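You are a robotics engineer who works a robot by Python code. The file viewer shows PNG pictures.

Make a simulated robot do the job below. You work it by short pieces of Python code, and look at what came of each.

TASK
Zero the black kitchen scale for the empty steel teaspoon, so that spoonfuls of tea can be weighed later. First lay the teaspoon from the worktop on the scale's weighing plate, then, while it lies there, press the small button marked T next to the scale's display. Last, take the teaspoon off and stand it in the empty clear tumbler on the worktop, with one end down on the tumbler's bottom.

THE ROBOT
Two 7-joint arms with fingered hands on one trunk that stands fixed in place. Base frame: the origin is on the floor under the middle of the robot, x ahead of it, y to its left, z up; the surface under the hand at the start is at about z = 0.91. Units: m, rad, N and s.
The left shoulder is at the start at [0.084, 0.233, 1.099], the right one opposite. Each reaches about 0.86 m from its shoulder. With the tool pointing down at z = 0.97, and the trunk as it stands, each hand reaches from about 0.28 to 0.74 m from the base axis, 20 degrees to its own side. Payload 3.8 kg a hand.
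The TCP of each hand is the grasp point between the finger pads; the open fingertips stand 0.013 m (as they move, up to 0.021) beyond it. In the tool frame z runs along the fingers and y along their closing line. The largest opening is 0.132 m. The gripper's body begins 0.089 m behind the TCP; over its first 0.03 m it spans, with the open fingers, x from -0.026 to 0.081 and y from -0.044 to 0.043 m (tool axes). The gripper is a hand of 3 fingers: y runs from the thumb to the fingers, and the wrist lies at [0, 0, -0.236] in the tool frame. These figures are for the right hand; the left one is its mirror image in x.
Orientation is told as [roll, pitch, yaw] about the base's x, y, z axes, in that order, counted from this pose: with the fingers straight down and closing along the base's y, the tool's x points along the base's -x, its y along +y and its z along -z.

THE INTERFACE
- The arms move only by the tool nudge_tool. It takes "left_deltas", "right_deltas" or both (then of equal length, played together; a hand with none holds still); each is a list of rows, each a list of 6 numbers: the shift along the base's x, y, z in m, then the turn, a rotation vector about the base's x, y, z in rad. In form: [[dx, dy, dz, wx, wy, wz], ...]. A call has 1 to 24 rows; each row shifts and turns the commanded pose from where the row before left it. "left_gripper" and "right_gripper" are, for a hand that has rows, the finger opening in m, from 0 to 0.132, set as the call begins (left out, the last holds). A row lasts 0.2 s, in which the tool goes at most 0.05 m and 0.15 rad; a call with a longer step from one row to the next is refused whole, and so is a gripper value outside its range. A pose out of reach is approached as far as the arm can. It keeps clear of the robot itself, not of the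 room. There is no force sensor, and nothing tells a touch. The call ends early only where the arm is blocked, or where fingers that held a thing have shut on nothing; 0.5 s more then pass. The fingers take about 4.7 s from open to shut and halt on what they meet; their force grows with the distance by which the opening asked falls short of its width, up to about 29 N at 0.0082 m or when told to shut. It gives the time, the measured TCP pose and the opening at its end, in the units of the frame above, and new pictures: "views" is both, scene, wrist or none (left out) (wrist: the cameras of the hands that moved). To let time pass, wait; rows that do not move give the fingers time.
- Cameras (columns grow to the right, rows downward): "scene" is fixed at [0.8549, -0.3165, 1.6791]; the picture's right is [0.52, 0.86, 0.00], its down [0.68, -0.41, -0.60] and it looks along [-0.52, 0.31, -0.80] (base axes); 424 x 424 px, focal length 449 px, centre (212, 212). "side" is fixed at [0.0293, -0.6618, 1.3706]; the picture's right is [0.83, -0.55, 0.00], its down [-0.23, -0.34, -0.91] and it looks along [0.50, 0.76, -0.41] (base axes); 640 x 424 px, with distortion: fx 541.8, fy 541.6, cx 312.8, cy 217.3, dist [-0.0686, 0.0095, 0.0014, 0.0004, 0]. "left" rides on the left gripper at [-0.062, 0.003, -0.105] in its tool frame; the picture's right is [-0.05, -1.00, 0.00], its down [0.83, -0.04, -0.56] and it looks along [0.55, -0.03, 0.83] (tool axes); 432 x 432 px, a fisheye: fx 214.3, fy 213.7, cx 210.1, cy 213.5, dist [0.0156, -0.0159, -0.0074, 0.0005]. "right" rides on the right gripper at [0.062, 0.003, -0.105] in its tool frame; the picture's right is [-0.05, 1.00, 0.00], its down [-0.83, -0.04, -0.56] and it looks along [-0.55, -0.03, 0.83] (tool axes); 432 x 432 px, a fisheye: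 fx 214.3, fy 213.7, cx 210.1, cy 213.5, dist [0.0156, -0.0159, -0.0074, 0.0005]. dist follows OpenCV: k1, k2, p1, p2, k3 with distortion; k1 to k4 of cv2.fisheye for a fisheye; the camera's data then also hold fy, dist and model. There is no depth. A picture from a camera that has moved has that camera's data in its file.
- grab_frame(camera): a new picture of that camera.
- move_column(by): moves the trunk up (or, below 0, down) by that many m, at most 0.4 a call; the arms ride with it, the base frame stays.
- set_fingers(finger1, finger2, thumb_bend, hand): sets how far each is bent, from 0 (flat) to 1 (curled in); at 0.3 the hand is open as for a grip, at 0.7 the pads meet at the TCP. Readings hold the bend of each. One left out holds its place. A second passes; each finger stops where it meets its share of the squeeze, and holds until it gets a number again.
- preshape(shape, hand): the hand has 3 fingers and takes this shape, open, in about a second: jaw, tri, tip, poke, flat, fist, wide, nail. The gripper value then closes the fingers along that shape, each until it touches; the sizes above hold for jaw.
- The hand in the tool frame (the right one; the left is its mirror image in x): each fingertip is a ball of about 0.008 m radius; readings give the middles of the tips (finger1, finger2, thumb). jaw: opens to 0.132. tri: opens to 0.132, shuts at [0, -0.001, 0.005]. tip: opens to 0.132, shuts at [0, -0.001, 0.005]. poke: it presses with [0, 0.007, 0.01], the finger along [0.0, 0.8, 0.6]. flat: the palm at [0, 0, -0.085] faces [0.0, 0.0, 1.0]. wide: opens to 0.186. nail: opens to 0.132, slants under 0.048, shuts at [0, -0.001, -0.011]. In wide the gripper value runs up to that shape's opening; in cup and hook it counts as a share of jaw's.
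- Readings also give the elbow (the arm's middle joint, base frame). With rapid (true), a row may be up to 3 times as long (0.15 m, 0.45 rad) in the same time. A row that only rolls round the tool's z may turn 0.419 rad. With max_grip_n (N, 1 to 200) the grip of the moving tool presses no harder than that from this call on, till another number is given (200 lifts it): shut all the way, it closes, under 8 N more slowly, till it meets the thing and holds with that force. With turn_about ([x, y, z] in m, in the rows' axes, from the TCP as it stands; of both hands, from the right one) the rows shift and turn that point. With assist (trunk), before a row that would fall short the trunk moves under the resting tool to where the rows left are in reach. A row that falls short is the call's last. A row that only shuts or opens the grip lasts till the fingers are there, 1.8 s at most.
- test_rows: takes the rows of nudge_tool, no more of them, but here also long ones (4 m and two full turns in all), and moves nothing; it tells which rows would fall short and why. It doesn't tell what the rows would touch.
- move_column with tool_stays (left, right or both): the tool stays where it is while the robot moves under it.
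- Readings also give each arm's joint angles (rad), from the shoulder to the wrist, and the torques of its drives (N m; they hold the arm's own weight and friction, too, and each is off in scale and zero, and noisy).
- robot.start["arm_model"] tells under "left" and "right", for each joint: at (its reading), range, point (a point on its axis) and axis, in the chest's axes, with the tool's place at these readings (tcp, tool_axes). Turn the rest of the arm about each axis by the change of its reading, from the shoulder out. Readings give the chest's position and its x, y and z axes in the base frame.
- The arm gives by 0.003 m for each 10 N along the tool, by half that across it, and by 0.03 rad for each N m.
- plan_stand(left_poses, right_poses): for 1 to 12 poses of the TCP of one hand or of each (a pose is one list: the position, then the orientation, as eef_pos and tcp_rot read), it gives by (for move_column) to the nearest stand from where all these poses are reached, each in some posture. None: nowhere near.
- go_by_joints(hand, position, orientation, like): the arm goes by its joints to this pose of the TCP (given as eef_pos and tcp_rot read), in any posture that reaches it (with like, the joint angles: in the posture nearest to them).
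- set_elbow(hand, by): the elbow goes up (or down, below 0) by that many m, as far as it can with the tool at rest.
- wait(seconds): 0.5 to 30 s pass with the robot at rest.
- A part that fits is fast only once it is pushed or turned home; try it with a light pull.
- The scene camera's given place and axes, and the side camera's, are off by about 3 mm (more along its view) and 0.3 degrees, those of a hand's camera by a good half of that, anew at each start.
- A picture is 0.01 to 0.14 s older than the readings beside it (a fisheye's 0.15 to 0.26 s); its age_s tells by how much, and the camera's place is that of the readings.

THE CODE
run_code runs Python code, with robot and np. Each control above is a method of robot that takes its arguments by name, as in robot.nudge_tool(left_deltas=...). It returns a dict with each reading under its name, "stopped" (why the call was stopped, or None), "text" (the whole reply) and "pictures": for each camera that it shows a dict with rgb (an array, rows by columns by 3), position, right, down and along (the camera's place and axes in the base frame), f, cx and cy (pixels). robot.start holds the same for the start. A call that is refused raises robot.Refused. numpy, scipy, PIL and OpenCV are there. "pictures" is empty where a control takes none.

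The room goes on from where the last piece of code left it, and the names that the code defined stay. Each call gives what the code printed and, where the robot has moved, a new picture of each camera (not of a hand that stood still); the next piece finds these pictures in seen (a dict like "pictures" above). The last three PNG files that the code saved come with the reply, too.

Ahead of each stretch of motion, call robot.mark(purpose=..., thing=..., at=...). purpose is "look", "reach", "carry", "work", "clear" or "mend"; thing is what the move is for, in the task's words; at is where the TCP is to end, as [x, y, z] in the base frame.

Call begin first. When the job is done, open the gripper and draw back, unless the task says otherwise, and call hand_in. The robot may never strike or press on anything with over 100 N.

Request:
begin()

```text
The code runs in /workdir/runs/start0.
time_s: 0.0
left_eef_pos: [0.5156, 0.1556, 1.1001]
left_tcp_rot: [-0.001, 0.001, -0.001]
left_gripper_width: 0.1319
left_shape: jaw
left_bend: [0.3, 0.3, 0.3]
left_fingertips: [[-0.0116, 0.0741, 0.005], [0.0117, 0.0735, 0.0049], [0.0001, -0.0749, 0.0032]]
left_joint angles: [2.185, 1.021, -1.033, 1.471, -1.297, 2.011, -0.527]
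left_joint torques: [14.55, 2.84, 5.91, -0.22, 0.18, -0.06, 0.06]
left_elbow: [0.3567, 0.3704, 1.2009]
right_eef_pos: [0.5447, -0.2699, 1.1015]
right_tcp_rot: [0.001, 0.0, 0.003]
right_gripper_width: 0.1317
right_shape: jaw
right_bend: [0.3, 0.3, 0.3]
right_fingertips: [[0.0119, 0.0737, 0.0051], [-0.0122, 0.0741, 0.0053], [0.0, -0.0752, 0.0039]]
right_joint angles: [2.543, -0.037, 1.73, 1.36, 1.257, 1.915, 0.724]
right_joint torques: [17.76, 6.74, -8.47, -2.89, 0.06, 0.1, 0.13]
right_elbow: [0.3391, -0.08, 1.2266]
trunk travel left (down, up): [-0.387, 0.095]
chest position: [0.0371, -0.0001, 1.0858]
chest axes: [[0.9029, 0.0003, -0.4299], [-0.0004, 1.0, 0.0], [0.4299, 0.0002, 0.9029]]
at 0 s; pictures: scene, right, left, side
```

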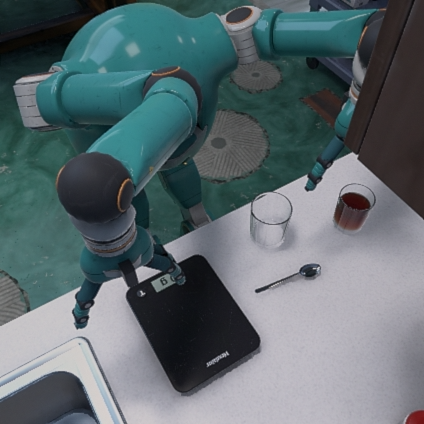

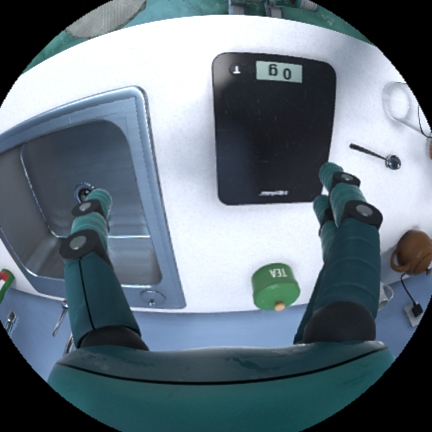

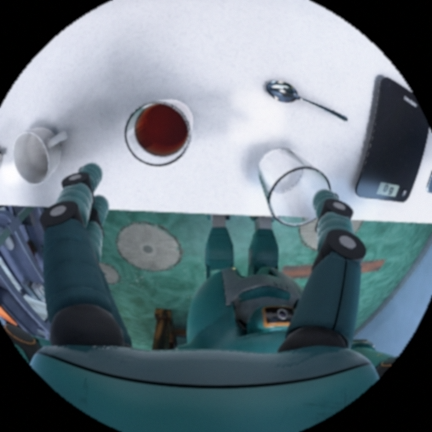

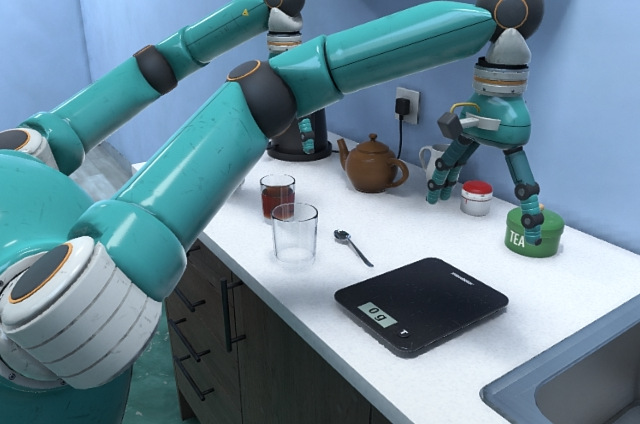

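```python
import numpy as np, cv2
from PIL import Image
S=robot.start
print(S.keys())
for k,p in S['pictures'].items():
    print(k,{a:(b if a!='rgb' else b.shape) for a,b in p.items()})
print(S['arm_model'])
def crop(p,x0,y0,x1,y1,s,name,grid=True):
    im=p['rgb'] if isinstance(p,dict) else p
    c=im[y0:y1,x0:x1]
    c=cv2.resize(c,None,fx=s,fy=s,interpolation=cv2.INTER_CUBIC)
    c=np.ascontiguousarray(c)
    if grid:
        st=10 if (x1-x0)<=200 else 20
        for x in range((x0//st+1)*st,x1,st):
            X=int((x-x0+0.5)*s); cv2.line(c,(X,0),(X,8),(255,255,0),1); cv2.putText(c,str(x),(X-12,20),0,0.38,(255,0,0),1)
        for y in range((y0//st+1)*st,y1,st):
            Y=int((y-y0+0.5)*s); cv2.line(c,(0,Y),(8,Y),(255,255,0),1); cv2.putText(c,str(y),(10,Y+4),0,0.38,(255,0,0),1)
    Image.fromarray(c).save(name)
    return c
P=S['pictures']
crop(P['scene'],230,170,390,310,6,'a.png')
crop(P['side'],250,165,410,285,6,'b.png')
crop(P['left'],240,60,400,240,5,'c.png')
```

```text
dict_keys(['stopped', 'text', 'time_s', 'left_eef_pos', 'left_tcp_rot', 'left_gripper_width', 'left_shape', 'left_bend', 'left_fingertips', 'left_joint angles', 'left_joint torques', 'left_elbow', 'right_eef_pos', 'right_tcp_rot', 'right_gripper_width', 'right_shape', 'right_bend', 'right_fingertips', 'right_joint angles', 'right_joint torques', 'right_elbow', 'trunk travel left (down, up)', 'chest position', 'chest axes', 'pictures', 'arm_model'])
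scene {'position': array([ 0.8549, -0.3165,  1.6791]), 'right': array([0.5175, 0.8557, 0.    ]), 'down': array([ 0.6833, -0.4133, -0.6019]), 'along': array([-0.515 ,  0.3115, -0.7985]), 'f': 449.3, 'cx': 212.0, 'cy': 212.0, 'age_s': 0.118, 'rgb': (424, 424, 3)}
right {'position': array([ 0.4833, -0.2656,  1.2048]), 'right': array([5.200e-02, 9.986e-01, 9.000e-04]), 'down': array([ 0.8299, -0.0438,  0.5562]), 'along': array([ 0.5555, -0.0281, -0.831 ]), 'f': 214.3, 'cx': 210.1, 'cy': 213.5, 'fy': 213.7, 'dist': array([ 0.0156, -0.0159, -0.0074,  0.0005]), 'model': 'fisheye', 'age_s': 0.203, 'rgb': (432, 432, 3)}
left {'position': array([0.577 , 0.1585, 1.205 ]), 'right': array([ 0.0542, -0.9985, -0.001 ]), 'down': array([-0.8304, -0.0457,  0.5553]), 'along': array([-0.5545, -0.0293, -0.8316]), 'f': 214.3, 'cx': 210.1, 'cy': 213.5, 'fy': 213.7, 'dist': array([ 0.0156, -0.0159, -0.0074,  0.0005]), 'model': 'fisheye', 'age_s': 0.205, 'rgb': (432, 432, 3)}
side {'position': array([ 0.0293, -0.6618,  1.3706]), 'right': array([ 0.8329, -0.5534,  0.    ]), 'down': array([-0.2278, -0.3428, -0.9114]), 'along': array([ 0.5044,  0.7591, -0.4116]), 'f': 541.8, 'cx': 312.8, 'cy': 217.3, 'fy': 541.6, 'dist': array([-0.0686,  0.0095,  0.0014,  0.0004,  0.    ]), 'model': 'radial', 'age_s': 0.126, 'rgb': (424, 640, 3)}
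{'left': {'at': [2.18585, 1.02137, -1.03341, 1.47096, -1.29643, 2.00992, -0.52657], 'range': [[-1.15192, 2.96706], [-0.40143, 2.56563], [-2.56563, 2.56563], [0.03491, 2.51327], [-2.86234, 2.86234], [-2.00713, 2.00713], [-3.00197, 3.00197]], 'point': [[0.02, 0.1739, 0.0], [0.0367, 0.2334, 0.0307], [0.096, 0.282, 0.0896], [0.2393, 0.3708, 0.2425], [0.2786, 0.3135, 0.3141], [0.3248, 0.1552, 0.4314], [0.3485, 0.1552, 0.3818]], 'axis': [[0.0, -0.9553, -0.2955], [-0.5771, -0.2414, 0.7802], [-0.6133, -0.5028, -0.6091], [0.7718, -0.2176, -0.5975], [-0.2282, 0.7822, -0.5797], [0.7804, 0.503, 0.3715], [-0.4299, 0.0001, 0.9029]], 'slides': [False, False, False, False, False, False, False], 'tcp': [0.4264, 0.1552, 0.2181], 'tool_axes': [[-0.9029, -0.0004, -0.4299], [-0.0003, 1.0, -0.0003], [0.4299, -0.0001, -0.9029]]}, 'right': {'at': [2.54225, -0.03665, 1.7291, 1.36048, 1.25699, 1.9148, 0.72379], 'range': [[-1.15192, 2.96706], [-0.40143, 2.56563], [-2.56563, 2.56563], [0.03491, 2.51327], [-2.86234, 2.86234], [-2.00713, 2.00713], [-3.00197, 3.00197]], 'point': [[0.02, -0.1739, 0.0], [0.0315, -0.2319, 0.0356], [0.083, -0.1791, 0.0981], [0.2124, -0.0807, 0.2574], [0.2658, -0.1268, 0.3279], [0.3505, -0.2694, 0.4439], [0.3741, -0.2694, 0.3942]], 'axis': [[0.0, -0.9553, 0.2955], [0.8257, -0.1667, -0.5389], [0.5324, 0.546, 0.6469], [0.786, -0.0351, -0.6172], [0.4185, -0.7046, 0.5731], [0.6755, 0.6633, 0.3222], [0.4304, 0.0002, -0.9026]], 'slides': [False, False, False, False, False, False, False], 'tcp': [0.4522, -0.2693, 0.2305], 'tool_axes': [[-0.9026, -0.0014, -0.4304], [-0.0013, 1.0, -0.0004], [0.4304, 0.0002, -0.9026]]}}
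at 0 s; pictures: a.png, b.png, c.png
```

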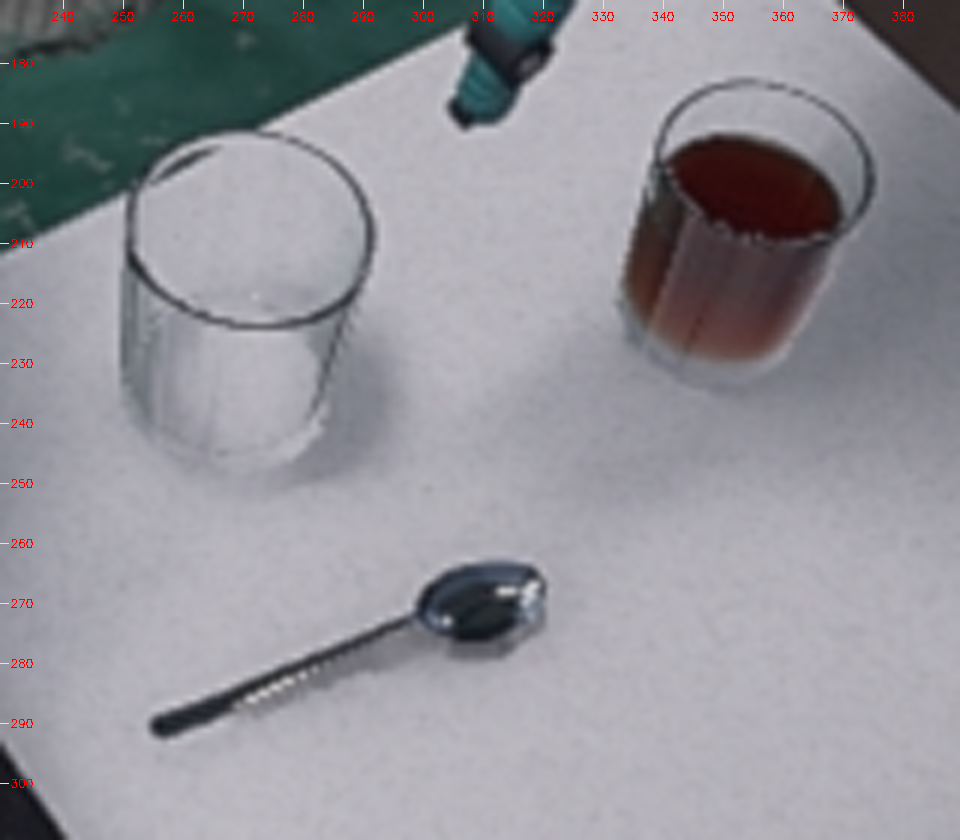

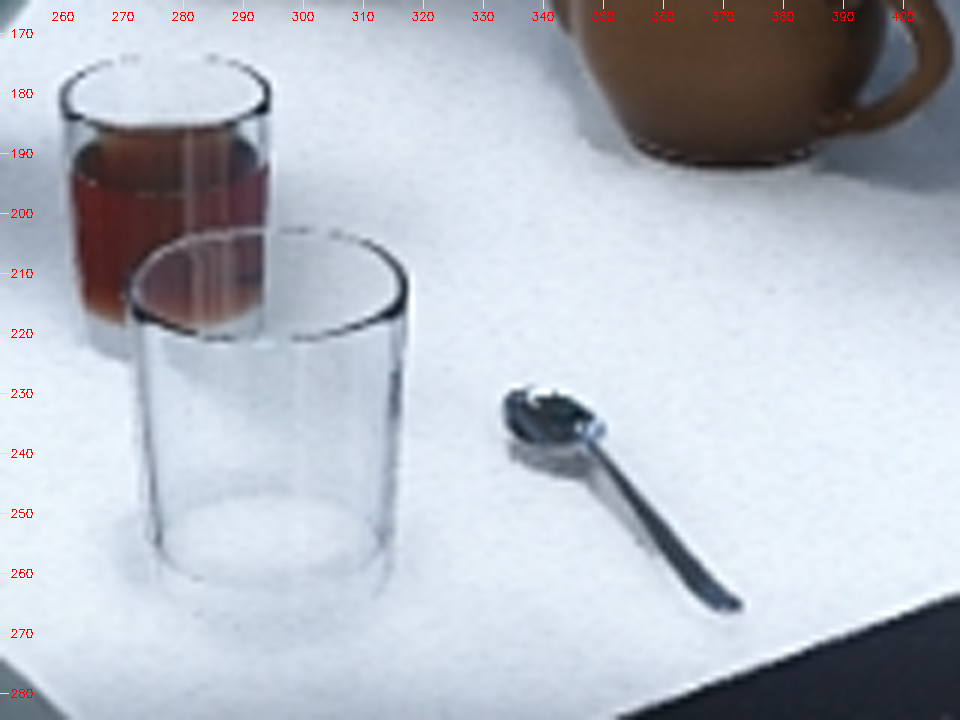

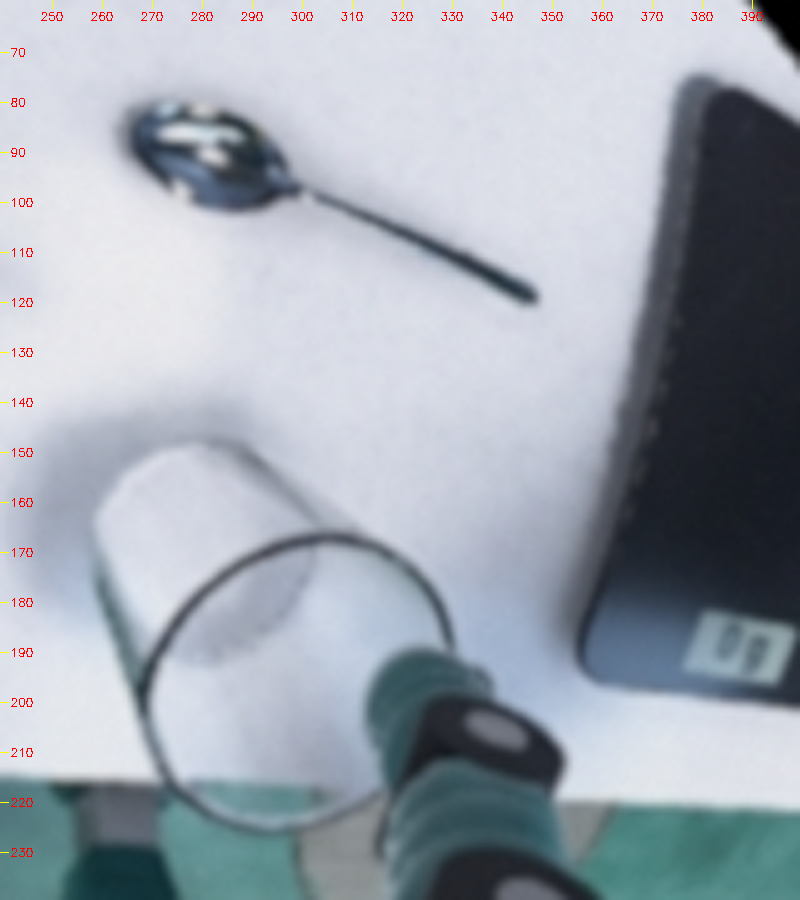

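```python
crop(P['scene'],115,245,275,405,6,'a.png')
crop(P['side'],325,245,520,370,5,'b.png')
crop(P['right'],200,40,432,220,4,'c.png')
```

```text
at 0 s; pictures: a.png, b.png, c.png
```

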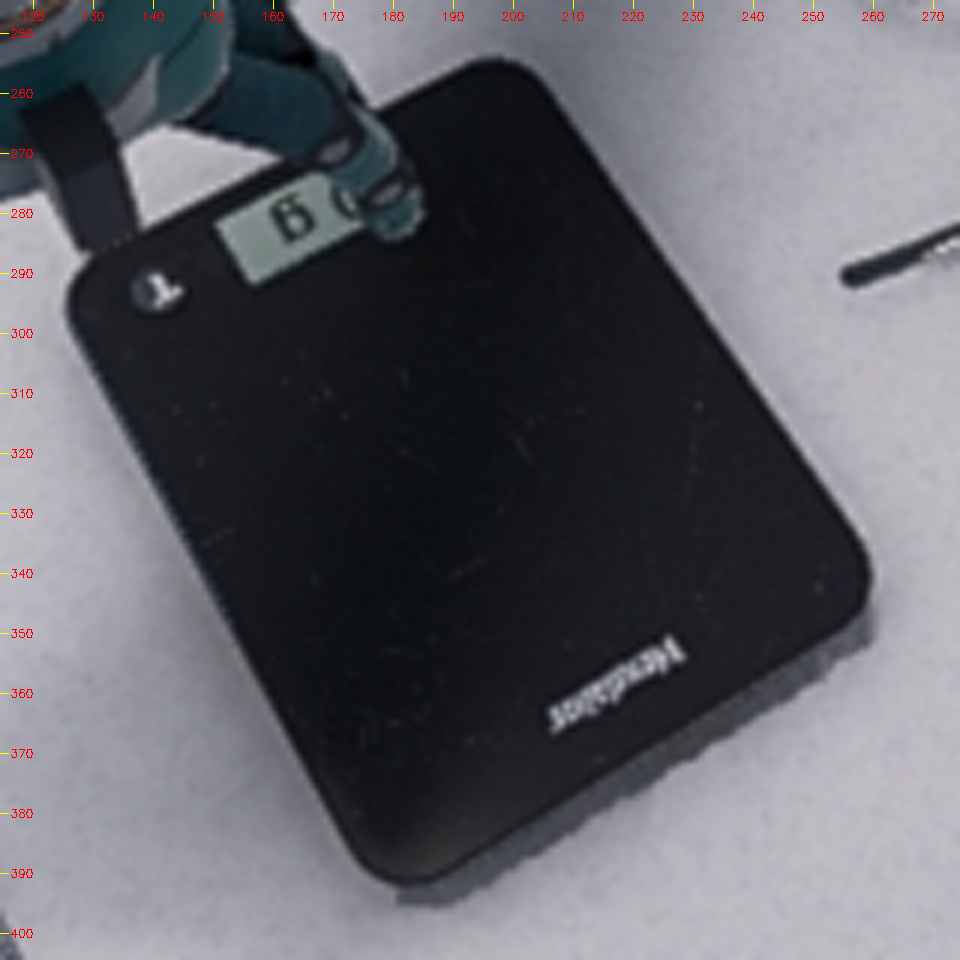

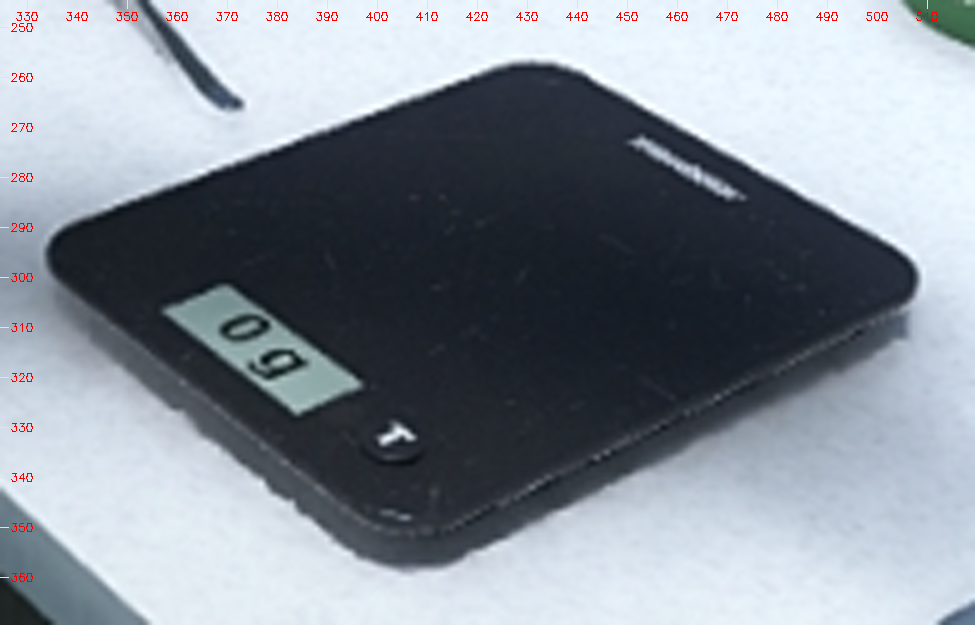

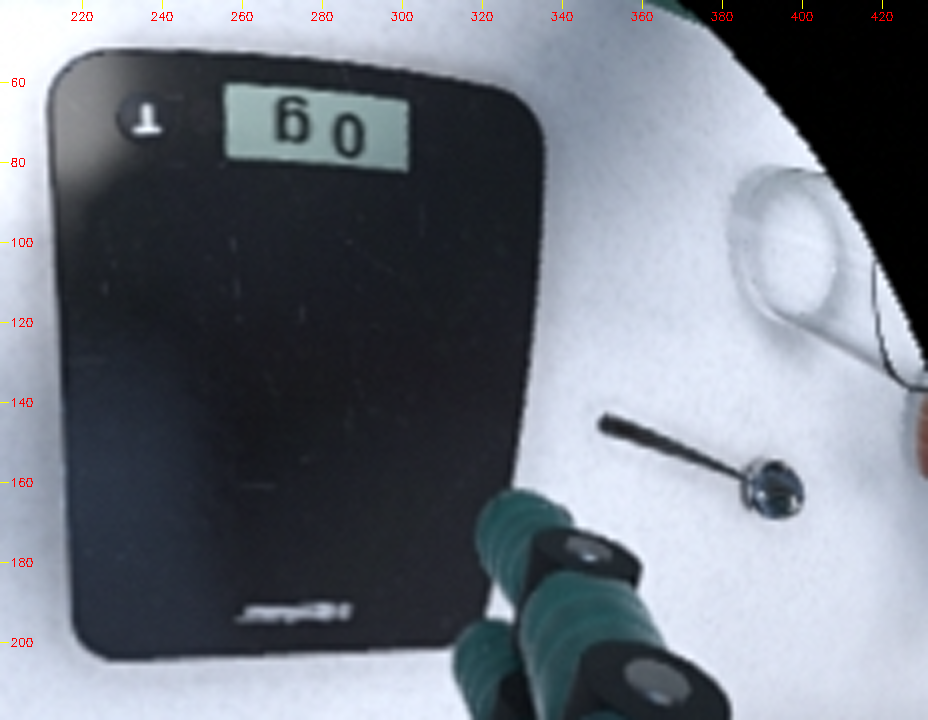

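```python
from scipy.spatial.transform import Rotation as Rot
from scipy.optimize import least_squares
np.set_printoptions(precision=4,suppress=True,linewidth=150)
def KD(p):
    K=np.array([[p['f'],0,p['cx']],[0,p.get('fy',p['f']),p['cy']],[0,0,1.]])
    return K,np.array(p.get('dist',np.zeros(5)),float)
def Rc(p): return np.array([p['right'],p['down'],p['along']]).T
def ray(p,u,v):
    K,D=KD(p); pt=np.array([[[u,v]]],float)
    n=(cv2.fisheye.undistortPoints(pt,K,D) if p.get('model')=='fisheye' else cv2.undistortPoints(pt,K,D))[0,0]
    d=Rc(p)@np.array([n[0],n[1],1]); return np.array(p['position']),d/np.linalg.norm(d)
def proj(p,X):
    X=np.atleast_2d(np.array(X,float)); K,D=KD(p)
    c=(X-p['position'])@Rc(p)
    if p.get('model')=='fisheye':
        r=np.hypot(c[:,0],c[:,1]); th=np.arctan2(r,c[:,2]); td=th*(1+D[0]*th**2+D[1]*th**4+D[2]*th**6+D[3]*th**8)
        return np.c_[K[0,0]*td*c[:,0]/r+K[0,2],K[1,1]*td*c[:,1]/r+K[1,2]]
    return cv2.projectPoints(c.reshape(-1,1,3),np.zeros(3),np.zeros(3),K,D)[0].reshape(-1,2)
def onz(p,u,v,z):
    o,d=ray(p,u,v); return o+d*(z-o[2])/d[2]
def tri(obs):
    A=np.zeros((3,3));b=np.zeros(3)
    rs=[ray(*o) for o in obs]
    for o,d in rs:
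        M=np.eye(3)-np.outer(d,d);A+=M;b+=M@o
    X=np.linalg.solve(A,b)
    return X,np.array([np.linalg.norm(np.cross(X-o,d)) for o,d in rs])
sc,sd,L,R=P['scene'],P['side'],P['left'],P['right']
pts={
'T':[(sc,141.5,292.5),(sd,403.7,331.7),(R,236,69.5)],
'disp1':[(sc,150.3,281.7),(sd,384.5,328),(R,255.5,60)],
'disp2':[(sc,156.5,292),(sd,397.3,321.3),(R,256,78.7)],
'disp3':[(sd,357,306.7),(R,301.7,64.5),(L,376,193.5)],
'disp4':[(sd,369.7,301),(R,301.7,82.3),(L,380.5,181.5)],
'logo':[(sc,217.5,358.5),(sd,461.7,278.2),(R,273.5,192.5)],
'hend':[(sc,254.7,291),(sd,372.3,266.2),(R,349.3,144.8),(L,347.2,119.5)],
'neck':[(sc,299,272),(sd,348,238),(R,385.5,158.5),(L,297,96.7)],
'tip':[(sc,320.5,267),(sd,335,229.5),(R,400,164),(L,266,85)],
'rimc':[(sc,271.3,207.7),(sd,294.5,211.7),(L,299.5,196)],
'rim2':[(sc,357,196),(sd,277,179.7)],
}
for k,o in pts.items(): print(k,*tri(o))
```

```text
T [ 0.4625 -0.2319  0.9309] [0.0013 0.001  0.0017]
disp1 [ 0.4492 -0.2076  0.9278] [0.0013 0.0008 0.0015]
disp2 [ 0.474  -0.2071  0.9281] [0.0016 0.0017 0.0019]
disp3 [ 0.4501 -0.148   0.9294] [0.0021 0.0017 0.0032]
disp4 [ 0.4746 -0.1474  0.9296] [0.0026 0.0019 0.0034]
logo [ 0.6377 -0.1756  0.9273] [0.0013 0.0018 0.0025]
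hend [ 0.5617 -0.0467  0.9136] [0.0014 0.0018 0.0032 0.0029]
neck [0.577  0.0446 0.9218] [0.0024 0.0041 0.0065 0.0022]
tip [0.5849 0.0907 0.9196] [0.003  0.005  0.0043 0.0036]
rimc [0.4684 0.0506 1.0019] [0.0013 0.0026 0.0027]
rim2 [0.5272 0.2134 0.9974] [0.0014 0.0014]
at 0 s; pictures: none, as the robot has not moved
```

```python
crop(sd,325,220,385,275,16,'a.png')
crop(sc,248,255,328,300,12,'b.png')
crop(L,258,72,358,128,10,'c.png')
```

```text
at 0 s; pictures: a.png, b.png, c.png
```

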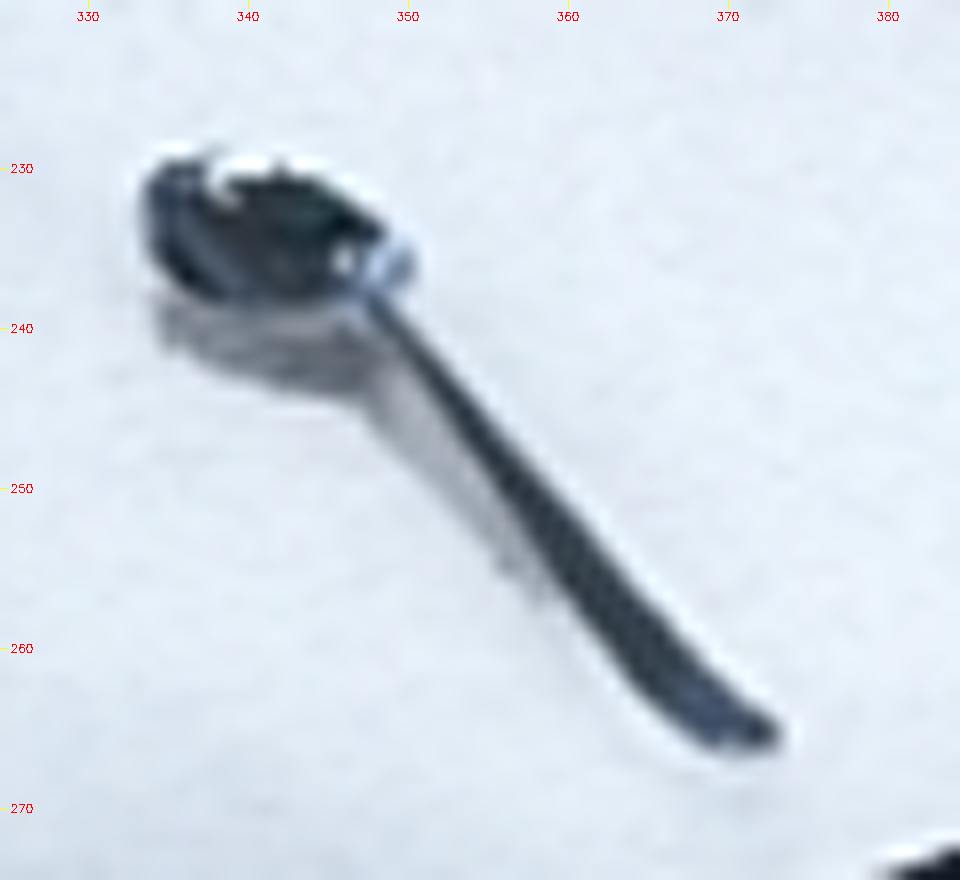

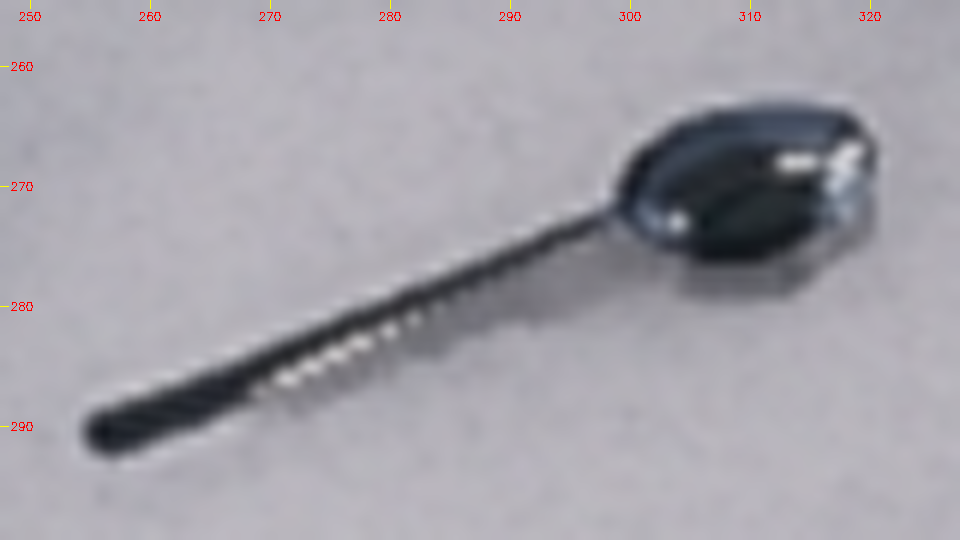

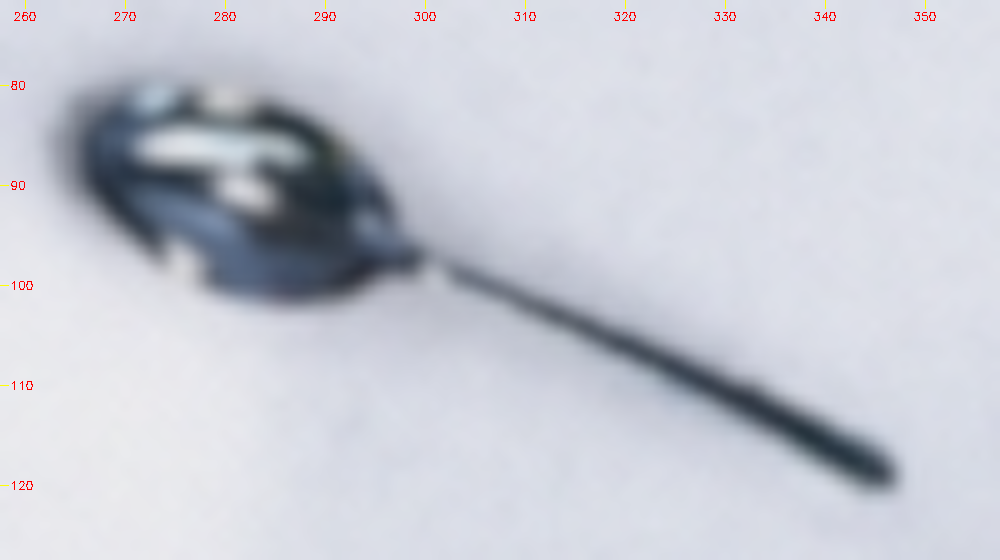

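```python
def adj(p,v):
    q=dict(p); Rm=Rot.from_rotvec(v[3:]).as_matrix()@Rc(p)
    q['position']=p['position']+v[:3]; q['right'],q['down'],q['along']=Rm.T; return q
names=['scene','side','left','right']
obs={
'T':[('scene',141.7,292.6),('side',403.7,331.7),('right',236,69.5)],
'disp1':[('scene',150.3,281.7),('side',384.5,328),('right',255.5,60)],
'disp2':[('scene',156.5,292),('side',397.3,321.3),('right',256,78.7)],
'disp3':[('side',357,306.7),('right',301.7,64.5),('left',376,193.5)],
'disp4':[('side',369.7,301),('right',301.7,82.3),('left',380.5,181.5)],
'logo':[('scene',217.5,358.5),('side',461.7,278.2),('right',273.5,192.5)],
'hend':[('scene',256.3,290.5),('side',371.0,265.3),('right',351,145.3),('left',345.7,118.8)],
'bowl':[('scene',309.8,269.6),('side',341.8,233.5),('right',392.7,161.3),('left',282,90.7)],
}
# dark rim points
def rimpts(p,C,r,n=48,w=3):
    g=cv2.cvtColor(p['rgb'],cv2.COLOR_RGB2GRAY).astype(np.float32)
    from scipy.ndimage import map_coordinates
    a=np.linspace(0,2*np.pi,n,endpoint=False)
    uv=proj(p,C+r*np.c_[np.cos(a),np.sin(a),0*a]); out=[]
    t=np.roll(uv,-1,0)-np.roll(uv,1,0); t/=np.linalg.norm(t,axis=1)[:,None]; nn=np.c_[-t[:,1],t[:,0]]
    s=np.linspace(-w,w,61)
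    for q,m in zip(uv,nn):
        z=map_coordinates(g,[q[1]+s*m[1],q[0]+s*m[0]],order=3)
        i=z.argmin()
        if 8<i<52 and min(z[:i].max(),z[i:].max())-z[i]>35: out.append(q+s[i]*m)
    return np.array(out)
rims={k:rimpts(P[k],np.array([0.4684,0.0506,1.0019]),0.037,w=4) for k in ['scene','side','left']}
print({k:len(v) for k,v in rims.items()})
keys=list(obs)
X0=np.array([tri([(P[c],u,v) for c,u,v in obs[k]])[0] for k in keys])
def res(x):
    cams={n:adj(P[n],x[6*i:6*i+6]) for i,n in enumerate(names)}
    X=x[24:-4].reshape(-1,3); r=[]
    for k,Xk in zip(keys,X):
        for c,u,v in obs[k]: r+=list((proj(cams[c],Xk)[0]-[u,v])/(0.4 if k not in('bowl','logo','hend') else 0.7))
    for i,n in enumerate(names):
        s=1 if i<2 else 0.6
        r+=list(x[6*i:6*i+3]/(0.0025*s))+list(x[6*i+3:6*i+6]/(0.004*s))
    C=x[-4:]
    for c,uv in rims.items():
        for u,v in uv: r.append((np.linalg.norm(onz(cams[c],u,v,C[2])[:2]-C[:2])-C[3])/0.0015)
    zz=X[1:6,2]; r+=list((zz-zz.mean())/0.0004)
    return np.array(r)
so=least_squares(res,np.r_[np.zeros(24),X0.ravel(),0.4684,0.0506,1.0019,0.037],loss='soft_l1')
print(so.x[:24].reshape(4,6)); 
for k,X in zip(keys,so.x[24:-4].reshape(-1,3)): print(k,X)
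print('rim',so.x[-4:],so.cost)
CAM={n:so.x[6*i:6*i+6] for i,n in enumerate(names)}
A={n:adj(P[n],CAM[n]) for n in names}
XX=dict(zip(keys,so.x[24:-4].reshape(-1,3)))
ax=XX['bowl']-XX['hend']; ax[2]=0; ax/=np.linalg.norm(ax); nr=np.array([ax[1],-ax[0],0]); print(np.degrees(np.arctan2(ax[1],ax[0])))
def onpl(p,u,v,X0=XX['hend'],nr=nr,ax=ax):
    o,d=ray(p,u,v); X=o+d*((X0-o)@nr)/(d@nr); return (X-X0)@ax,X[2]
for uv in [(336,229.3),(348,238.5),(351,242.5),(354,246.5),(357,250.2),(360,254.2),(363,258),(366,261.7),(368.5,264),(371,265.3),(372.3,266.2)]: print(uv,np.array(onpl(A['side'],*uv)))
for uv in [(320.6,266.3),(299,272),(290,276),(280,280.7),(270,285),(262,288.6),(254.5,291)]: print(uv,np.array(onpl(A['scene'],*uv)))
```

```text
{'scene': 36, 'side': 25, 'left': 28}
[[ 0.0001 -0.0009  0.001  -0.0015  0.0003  0.0008]
 [ 0.001   0.0012 -0.0002 -0.0075 -0.0012  0.0007]
 [-0.002   0.0005 -0.0008  0.0024  0.0012 -0.0019]
 [ 0.001  -0.0007  0.0005  0.0004 -0.0013 -0.0001]]
T [ 0.4628 -0.2335  0.9294]
disp1 [ 0.4494 -0.2093  0.9266]
disp2 [ 0.4742 -0.2087  0.9267]
disp3 [ 0.4496 -0.1482  0.9266]
disp4 [ 0.4743 -0.1476  0.9267]
logo [ 0.638  -0.1773  0.9266]
hend [ 0.5616 -0.0441  0.9113]
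bowl [0.5808 0.067  0.9184]
rim [0.4651 0.0488 0.9996 0.0388] 15.716261643694178
80.17891346379584
(336, 229.3) [0.1372 0.9178]
(348, 238.5) [0.0871 0.9214]
(351, 242.5) [0.075  0.9189]
(354, 246.5) [0.0631 0.9164]
(357, 250.2) [0.0514 0.9146]
(360, 254.2) [0.0399 0.9122]
(363, 258) [0.0286 0.9103]
(366, 261.7) [0.0176 0.9085]
(368.5, 264) [0.0087 0.9086]
(371, 265.3) [0.0001 0.9105]
(372.3, 266.2) [-0.0044  0.9111]
(320.6, 266.3) [0.1379 0.916 ]
(299, 272) [0.0889 0.9252]
(290, 276) [0.0702 0.9219]
(280, 280.7) [0.0496 0.9171]
(270, 285) [0.0288 0.9141]
(262, 288.6) [0.0124 0.911 ]
(254.5, 291) [-0.0034  0.9123]
at 0 s; pictures: none, as the robot has not moved
```

```python
R0=np.diag([-1.,1,-1])
def Rt(rpy): return Rot.from_euler('xyz',rpy).as_matrix()@R0
def rpy(Rm): return Rot.from_matrix(Rm@R0).as_euler('xyz')
AM=S['arm_model']
def fk(h,q,st=S):
    m=AM[h]; Rm=np.eye(3); t=np.zeros(3); ps=[]
    for i in range(7):
        p=np.array(m['point'][i]); a=np.array(m['axis'][i]); ps.append(Rm@p+t)
        Ri=Rot.from_rotvec(a/np.linalg.norm(a)*(q[i]-m['at'][i])).as_matrix()
        t=t+Rm@(p-Ri@p); Rm=Rm@Ri
    C=np.array(st['chest axes']).T; c=np.array(st['chest position'])
    return C@(Rm@m['tcp']+t)+c, C@Rm@np.array(m['tool_axes']).T, np.array(ps)@C.T+c
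print(fk('right',S['right_joint angles']))
print(fk('left',S['left_joint angles']))
def ik(h,p,Rm,q0,st=S,w=0.003):
    rg=np.array(AM[h]['range'])
    def f(q):
        a,b,_=fk(h,q,st); return np.r_[a-p,0.3*Rot.from_matrix(b@Rm.T).as_rotvec(),w*(q-q0)]
    s=least_squares(f,np.clip(q0,rg[:,0]+1e-3,rg[:,1]-1e-3),bounds=(rg[:,0],rg[:,1]))
    return s.x,np.linalg.norm(s.fun[:6])
def Rtilt(head,tilt):
    # fingers point toward heading 'head' (deg), tilted 'tilt' from straight down, camera on top
    return Rot.from_euler('z',head-180,degrees=True).as_matrix()@Rot.from_euler('y',tilt,degrees=True).as_matrix()@R0
print(Rtilt(90,75))
def path(h,q,poses,n=8):
    p0,Ra,_=fk(h,q)
    for p,Rb in poses:
        rv=Rot.from_matrix(Rb@Ra.T).as_rotvec(); em=0
        for t in np.linspace(0,1,n+1)[1:]:
            q,e=ik(h,p0+(np.array(p)-p0)*t,Rot.from_rotvec(rv*t).as_matrix()@Ra,q); em=max(em,e)
        print(np.array(p),q.round(2),round(em,4),'elbow',fk(h,q)[2][3].round(3),'wrist',fk(h,q)[2][5].round(3))
        p0,Ra=np.array(p),Rb
    return q
d=np.radians
poses=[([0.567,-0.015,1.0],Rt([0,0,d(80)])),([0.567,-0.015,0.915],Rt([0,0,d(80)])),([0.53,-0.18,0.94],Rt([0,0,0])),([0.463,-0.233,0.94],Rt([0,0,0])),([0.53,-0.18,0.94],Rt([0,0,0])),([0.465,0.05,1.13],Rtilt(90,75)),([0.465,0.05,1.03],Rtilt(90,75))]
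path('right',np.array(S['right_joint angles']),poses)
def longrows(p0,Ra,poses):
    rows=[]
    for p,Rb in poses:
        rows.append(list(np.r_[np.array(p)-p0,Rot.from_matrix(Rb@Ra.T).as_rotvec()])); p0,Ra=np.array(p),Rb
    return rows
print(robot.test_rows(right_deltas=longrows(np.array(S['right_eef_pos']),Rt(S['right_tcp_rot']),poses))['text'])
```

```text
(array([ 0.5447, -0.2687,  1.0996]), array([[-1.    , -0.0028,  0.0006],
       [-0.0028,  1.    ,  0.0007],
       [-0.0006,  0.0007, -1.    ]]), array([[ 0.0552, -0.174 ,  1.0772],
       [ 0.0809, -0.232 ,  1.1044],
       [ 0.1542, -0.1791,  1.1387],
       [ 0.3394, -0.0805,  1.227 ],
       [ 0.418 , -0.1265,  1.2677],
       [ 0.5446, -0.269 ,  1.336 ],
       [ 0.5445, -0.2689,  1.281 ]]))
(array([0.5158, 0.1554, 1.0991]), array([[-1.    , -0.0003, -0.0008],
       [-0.0003,  1.    ,  0.0009],
       [ 0.0008,  0.0009, -1.    ]]), array([[0.0551, 0.1738, 1.0772],
       [0.0833, 0.2333, 1.0977],
       [0.1622, 0.2819, 1.1254],
       [0.3574, 0.3708, 1.2016],
       [0.4237, 0.3135, 1.2494],
       [0.5159, 0.1552, 1.3354],
       [0.5159, 0.1553, 1.2804]]))
[[-0.      1.     -0.    ]
 [ 0.2588  0.      0.9659]
 [ 0.9659  0.     -0.2588]]
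[ 0.567 -0.015  1.   ] [ 2.64 -0.4   2.13  1.18  1.36  1.72 -0.02] 0.0 elbow [0.274 0.015 1.187] wrist [ 0.567 -0.015  1.236]
[ 0.567 -0.015  0.915] [ 2.66 -0.4   2.43  1.26  1.25  1.43 -0.03] 0.0 elbow [0.271 0.018 1.183] wrist [ 0.567 -0.015  1.151]
[ 0.53 -0.18  0.94] [ 2.65 -0.31  2.26  1.68  1.27  1.45  0.85] 0.0 elbow [ 0.289 -0.005  1.203] wrist [ 0.53  -0.18   1.176]
[ 0.463 -0.233  0.94 ] [ 2.71 -0.31  2.25  1.98  1.26  1.4   0.58] 0.0 elbow [ 0.278 -0.001  1.217] wrist [ 0.463 -0.233  1.176]
[ 0.53 -0.18  0.94] [ 2.65 -0.3   2.26  1.68  1.27  1.45  0.85] 0.0 elbow [ 0.289 -0.005  1.203] wrist [ 0.53  -0.18   1.176]
[0.465 0.05  1.13 ] [ 2.97 -0.22  2.57  1.83  2.07  2.01  2.61] 0.0416 elbow [ 0.238 -0.008  1.28 ] wrist [ 0.482 -0.166  1.211]
[0.465 0.05  1.03 ] [ 2.78 -0.34  2.57  1.88  2.18  2.01  2.46] 0.051 elbow [0.26  0.012 1.219] wrist [ 0.485 -0.158  1.119]
right hand would fall short: row 6, 7 (row 6: joint 3, 6 at its end (1 is at the shoulder); short by 0.087 m and 0.559 rad; another posture of the arm reaches the last pose; with assist the robot looks for a place from which the rows are in reach)
right fingertips at the last pose, as now bent (base frame): [[0.539, 0.059, 1.039], [0.539, 0.052, 1.016], [0.39, 0.054, 1.028]]
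at 0 s; pictures: scene, side
```

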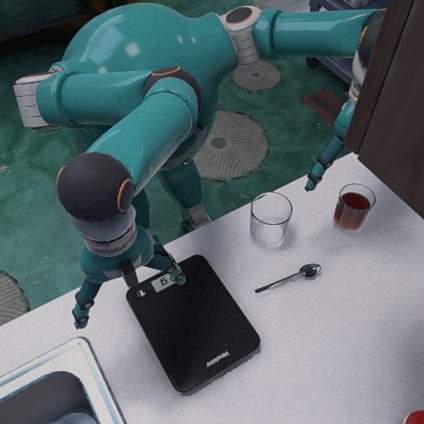

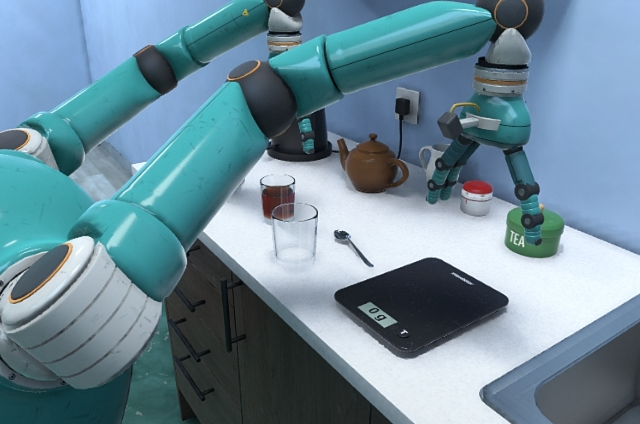

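```python
for seed in ([2.185,1.021,-1.033,1.471,-1.297,2.0,-2],[1.8,0.6,-1.0,1.3,-1.3,1.7,-2],[2.2,0.3,-1.8,1.3,-1.3,1.7,-2]):
    q,e=ik('right',np.array(poses[0][0]),poses[0][1],np.array(seed)); print('seed',q.round(2),e)
    path('right',q,poses)
print('left')
lp=[([0.567,-0.015,1.0],Rt([0,0,d(-100)])),([0.567,-0.015,0.915],Rt([0,0,d(-100)])),([0.56,-0.21,0.94],Rt([0,0,d(-100)])),([0.463,-0.233,0.94],Rt([0,0,d(-100)])),([0.56,-0.21,0.94],Rt([0,0,d(-100)])),([0.465,0.05,1.13],Rot.from_euler('x',-75,degrees=True).as_matrix()@Rt([0,0,d(-90)])),([0.465,0.05,1.03],Rot.from_euler('x',-75,degrees=True).as_matrix()@Rt([0,0,d(-90)]))]
path('left',np.array(S['left_joint angles']),lp)
print(robot.test_rows(left_deltas=longrows(np.array(S['left_eef_pos']),Rt(S['left_tcp_rot']),lp))['text'])
```

```text
seed [ 2.79  0.47 -2.57  1.35 -2.86 -0.94 -2.72] 0.17342481890898656
[ 0.567 -0.015  1.   ] [ 2.79  0.47 -2.57  1.35 -2.86 -0.94 -2.72] 0.1734 elbow [ 0.323 -0.183  1.314] wrist [ 0.557 -0.044  1.191]
[ 0.567 -0.015  0.915] [ 2.71  0.48 -2.57  1.59 -2.86 -0.54 -2.85] 0.1723 elbow [ 0.34  -0.19   1.294] wrist [ 0.523 -0.057  1.098]
[ 0.53 -0.18  0.94] [ 2.01  1.11 -1.27  2.1  -1.57  1.63 -3.  ] 0.2136 elbow [ 0.352 -0.406  1.154] wrist [ 0.417 -0.114  1.156]
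[ 0.463 -0.233  0.94 ] [ 1.61  1.1  -0.7   2.26 -1.48  2.01 -3.  ] 0.1289 elbow [ 0.337 -0.436  1.072] wrist [ 0.379 -0.159  1.179]
[ 0.53 -0.18  0.94] [ 1.98  1.1  -1.23  2.1  -1.57  1.66 -3.  ] 0.1312 elbow [ 0.354 -0.405  1.147] wrist [ 0.417 -0.113  1.158]
[0.465 0.05  1.13 ] [ 1.41  0.61 -0.18  1.92 -1.46  1.25 -1.83] 0.0986 elbow [ 0.363 -0.334  0.957] wrist [ 0.465 -0.178  1.191]
[0.465 0.05  1.03 ] [ 1.17  0.57 -0.23  1.97 -1.51  1.19 -2.02] 0.0 elbow [ 0.318 -0.345  0.891] wrist [ 0.465 -0.178  1.091]
seed [ 2.79  0.47 -2.57  1.35 -2.86 -0.94 -2.72] 0.17342475869193713
[ 0.567 -0.015  1.   ] [ 2.79  0.47 -2.57  1.35 -2.86 -0.94 -2.72] 0.1734 elbow [ 0.323 -0.183  1.314] wrist [ 0.557 -0.044  1.191]
[ 0.567 -0.015  0.915] [ 2.71  0.48 -2.57  1.59 -2.86 -0.54 -2.85] 0.1723 elbow [ 0.34  -0.19   1.294] wrist [ 0.523 -0.057  1.098]
[ 0.53 -0.18  0.94] [ 2.01  1.11 -1.27  2.1  -1.57  1.63 -3.  ] 0.2136 elbow [ 0.352 -0.406  1.154] wrist [ 0.417 -0.114  1.156]
[ 0.463 -0.233  0.94 ] [ 1.61  1.1  -0.7   2.26 -1.48  2.01 -3.  ] 0.1289 elbow [ 0.337 -0.436  1.072] wrist [ 0.379 -0.159  1.179]
[ 0.53 -0.18  0.94] [ 1.98  1.1  -1.23  2.1  -1.57  1.66 -3.  ] 0.1312 elbow [ 0.354 -0.405  1.147] wrist [ 0.417 -0.113  1.158]
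[0.465 0.05  1.13 ] [ 1.41  0.61 -0.18  1.92 -1.46  1.25 -1.83] 0.0986 elbow [ 0.363 -0.334  0.957] wrist [ 0.465 -0.178  1.191]
[0.465 0.05  1.03 ] [ 1.17  0.57 -0.23  1.97 -1.51  1.19 -2.02] 0.0 elbow [ 0.318 -0.345  0.891] wrist [ 0.465 -0.178  1.091]
seed [ 2.79  0.47 -2.57  1.35 -2.86 -0.94 -2.72] 0.17342476671176757
[ 0.567 -0.015  1.   ] [ 2.79  0.47 -2.57  1.35 -2.86 -0.94 -2.72] 0.1734 elbow [ 0.323 -0.183  1.314] wrist [ 0.557 -0.044  1.191]
[ 0.567 -0.015  0.915] [ 2.71  0.48 -2.57  1.59 -2.86 -0.54 -2.85] 0.1723 elbow [ 0.34  -0.19   1.294] wrist [ 0.523 -0.057  1.098]
[ 0.53 -0.18  0.94] [ 2.01  1.11 -1.27  2.1  -1.57  1.63 -3.  ] 0.2136 elbow [ 0.352 -0.406  1.154] wrist [ 0.417 -0.114  1.156]
[ 0.463 -0.233  0.94 ] [ 1.61  1.1  -0.7   2.26 -1.48  2.01 -3.  ] 0.1289 elbow [ 0.337 -0.436  1.072] wrist [ 0.379 -0.159  1.179]
[ 0.53 -0.18  0.94] [ 1.98  1.1  -1.23  2.1  -1.57  1.66 -3.  ] 0.1312 elbow [ 0.354 -0.405  1.147] wrist [ 0.417 -0.113  1.158]
[0.465 0.05  1.13 ] [ 1.41  0.61 -0.18  1.92 -1.46  1.25 -1.83] 0.0986 elbow [ 0.363 -0.334  0.957] wrist [ 0.465 -0.178  1.191]
[0.465 0.05  1.03 ] [ 1.17  0.57 -0.23  1.97 -1.51  1.19 -2.02] 0.0 elbow [ 0.318 -0.345  0.891] wrist [ 0.465 -0.178  1.091]
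left
[ 0.567 -0.015  1.   ] [ 2.14  0.52 -1.11  1.09 -1.53  1.84 -2.25] 0.0 elbow [0.402 0.221 1.156] wrist [ 0.567 -0.015  1.236]
[ 0.567 -0.015  0.915] [ 2.    0.52 -1.16  1.19 -1.6   1.72 -2.22] 0.0 elbow [0.407 0.234 1.109] wrist [ 0.567 -0.015  1.151]
[ 0.56 -0.21  0.94] [ 2.32 -0.16 -1.26  0.19 -1.5   1.63 -2.47] 0.0256 elbow [0.318 0.014 1.138] wrist [ 0.536 -0.188  1.174]
[ 0.463 -0.233  0.94 ] [ 2.33 -0.07 -1.33  0.66 -1.37  1.63 -2.09] 0.0203 elbow [0.335 0.036 1.152] wrist [ 0.463 -0.233  1.176]
[ 0.56 -0.21  0.94] [ 2.34 -0.16 -1.44  0.19 -1.3   1.61 -2.47] 0.0256 elbow [0.318 0.014 1.139] wrist [ 0.536 -0.188  1.174]
[0.465 0.05  1.13 ] [ 2.2   0.55 -1.19  0.03 -0.39  2.01 -2.93] 0.1809 elbow [0.398 0.227 1.173] wrist [0.688 0.267 1.236]
[0.465 0.05  1.03 ] [ 1.1   0.27  0.31  1.98 -1.58  1.8  -2.09] 0.1905 elbow [0.296 0.276 0.844] wrist [0.465 0.278 1.091]
left hand would fall short: row 3, 4, 5 (row 3: the arm is stretched; short by 0.053 m and 0.0 rad; another posture of the arm reaches the last pose; with assist the robot looks for a place from which the rows are in reach)
left fingertips at the last pose, as now bent (base frame): [[0.54, 0.042, 1.04], [0.54, 0.048, 1.017], [0.391, 0.046, 1.029]]
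at 0 s; pictures: scene, side
```

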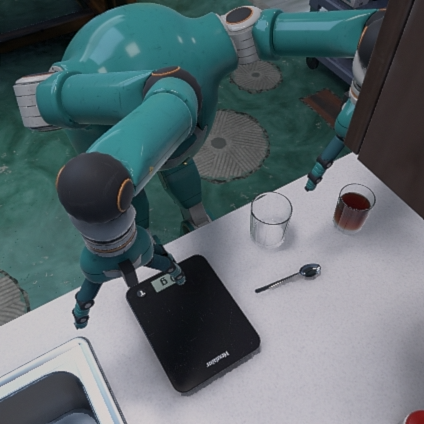

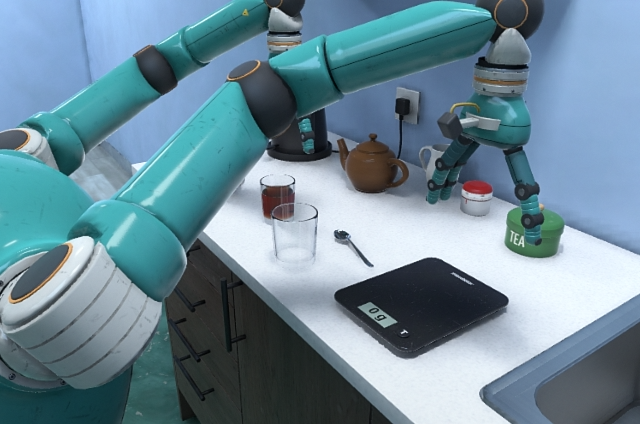

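```python
poses=[([0.56,-0.13,1.06],Rt([0,0,d(45)])),([0.567,-0.015,0.96],Rt([0,0,d(80)])),([0.567,-0.015,0.915],Rt([0,0,d(80)])),([0.59,-0.08,0.98],Rt([0,0,d(140)])),([0.605,-0.16,0.935],Rt([0,0,d(205)])),([0.463,-0.233,0.94],Rt([0,0,d(205)])),([0.605,-0.16,0.935],Rt([0,0,d(205)])),([0.47,0.055,1.14],Rtilt(65,75)),([0.47,0.055,1.03],Rtilt(65,75))]
q,e=ik('right',np.array(poses[0][0]),poses[0][1],np.array([2.25,0.8,-1.2,1.2,-1.4,1.85,1.8])); print(q,e)
qpre=q.copy()
path('right',q,poses)
q0=np.array(S['right_joint angles'])
for t in np.linspace(0,1,11):
    a,b,c=fk('right',q0+(qpre-q0)*t); print(round(t,1),a,b[:,2],'elbow',c[3],'wrist',c[5])
for uv in [(0,355),(200,227),(300,177),(357,152)]: print(onz(A['scene'],*uv,0.908))
for z in (1.35,1.4,1.45): print(onz(A['scene'],357,157,z),onz(A['scene'],423,218,z))
print('mug',onz(A['left'],32,156,0.99))
```

```text
[ 2.1992  0.923  -1.179   1.3196 -1.3432  1.8876  1.731 ] 1.080769124303718e-05
[ 0.56 -0.13  1.06] [ 2.2   0.92 -1.18  1.32 -1.34  1.89  1.73] 0.0 elbow [ 0.372 -0.341  1.197] wrist [ 0.56  -0.13   1.296]
[ 0.567 -0.015  0.96 ] [ 2.1   0.63 -1.23  1.24 -1.46  1.72  1.25] 0.0 elbow [ 0.402 -0.26   1.148] wrist [ 0.567 -0.015  1.196]
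[ 0.567 -0.015  0.915] [ 2.03  0.63 -1.26  1.28 -1.5   1.65  1.27] 0.0 elbow [ 0.405 -0.265  1.125] wrist [ 0.567 -0.015  1.151]
[ 0.59 -0.08  0.98] [ 2.09  0.75 -1.19  1.22 -1.47  1.77  0.07] 0.0 elbow [ 0.396 -0.298  1.153] wrist [ 0.59  -0.08   1.216]
[ 0.605 -0.16   0.935] [ 1.96  0.91 -1.18  1.28 -1.52  1.72 -1.19] 0.0 elbow [ 0.383 -0.355  1.126] wrist [ 0.605 -0.16   1.171]
[ 0.463 -0.233  0.94 ] [ 1.82  1.37 -1.09  1.99 -1.37  1.67 -0.95] 0.0 elbow [ 0.294 -0.477  1.14 ] wrist [ 0.463 -0.233  1.176]
[ 0.605 -0.16   0.935] [ 1.96  0.91 -1.18  1.28 -1.51  1.71 -1.19] 0.0 elbow [ 0.383 -0.355  1.127] wrist [ 0.605 -0.16   1.171]
[0.47  0.055 1.14 ] [ 1.69  1.09 -0.7   2.24 -1.95  0.76 -0.96] 0.0 elbow [ 0.344 -0.427  1.088] wrist [ 0.373 -0.152  1.201]
[0.47  0.055 1.03 ] [ 1.41  1.04 -0.77  2.31 -2.26  0.66 -0.96] 0.0 elbow [ 0.326 -0.436  1.011] wrist [ 0.373 -0.152  1.091]
0.0 [ 0.5447 -0.2687  1.0996] [ 0.0006  0.0007 -1.    ] elbow [ 0.3394 -0.0805  1.227 ] wrist [ 0.5446 -0.269   1.336 ]
0.1 [ 0.4751 -0.3778  1.1802] [-0.1051 -0.3068 -0.9459] elbow [ 0.3501 -0.1088  1.2354] wrist [ 0.5    -0.3053  1.4039]
0.2 [ 0.3744 -0.4321  1.2696] [-0.3223 -0.4895 -0.8102] elbow [ 0.3581 -0.1359  1.2414] wrist [ 0.4506 -0.3164  1.4612]
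0.3 [ 0.2682 -0.4194  1.3525] [-0.5842 -0.4928 -0.6449] elbow [ 0.3641 -0.1618  1.2447] wrist [ 0.4063 -0.3029  1.505 ]
0.4 [ 0.186  -0.3443  1.4128] [-0.8012 -0.3178 -0.5069] elbow [ 0.3688 -0.1866  1.2453] wrist [ 0.3754 -0.2692  1.5327]
0.5 [ 0.1523 -0.2288  1.437 ] [-0.8957 -0.0265 -0.4437] elbow [ 0.3726 -0.2106  1.2432] wrist [ 0.3641 -0.2226  1.5419]
0.6 [ 0.1782 -0.1073  1.4177] [-0.8328  0.2771 -0.4793] elbow [ 0.3757 -0.2345  1.2384] wrist [ 0.375  -0.1728  1.5311]
0.7 [ 0.2569 -0.0165  1.3564] [-0.6344  0.4812 -0.605 ] elbow [ 0.3778 -0.259   1.231 ] wrist [ 0.4068 -0.1303  1.4995]
0.8 [0.3664 0.015  1.2638] [-0.3714  0.5055 -0.7787] elbow [ 0.3785 -0.2846  1.2214] wrist [ 0.4542 -0.1045  1.4479]
0.9 [ 0.4768 -0.0251  1.1579] [-0.1351  0.3297 -0.9343] elbow [ 0.377  -0.3118  1.2099] wrist [ 0.5088 -0.1031  1.3788]
1.0 [ 0.56 -0.13  1.06] [-0. -0. -1.] elbow [ 0.3723 -0.3407  1.1972] wrist [ 0.56   -0.13    1.2964]
[ 0.4322 -0.4935  0.908 ]
[ 0.3775 -0.0598  0.908 ]
[0.3752 0.2058 0.908 ]
[0.3825 0.3714 0.908 ]
[ 0.6583 -0.0277  1.35  ] [ 0.7472 -0.0287  1.35  ]
[ 0.6881 -0.0716  1.4   ] [ 0.7635 -0.0724  1.4   ]
[ 0.7179 -0.1155  1.45  ] [ 0.7799 -0.1161  1.45  ]
mug [0.5108 0.3927 0.99  ]
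at 0 s; pictures: none, as the robot has not moved
```

```python
tp=np.array([0.555,-0.16,1.075]); tr=[0,0,d(40)]
q,e=ik('right',tp,Rt(tr),qpre); print(q,e)
robot.mark(purpose='reach',thing='steel teaspoon',at=[0.567,-0.012,0.912])
try:
    r=robot.go_by_joints(hand='right',position=list(tp),orientation=tr,like=list(q))
    print(r['text'])
except robot.Refused as ex: print('refused',ex)
```

```text
[ 2.2089  0.9952 -1.1716  1.3419 -1.3246  1.918   1.781 ] 5.119792938807745e-06
refused it found no way there; nothing moved
at 0 s; pictures: scene, side
```

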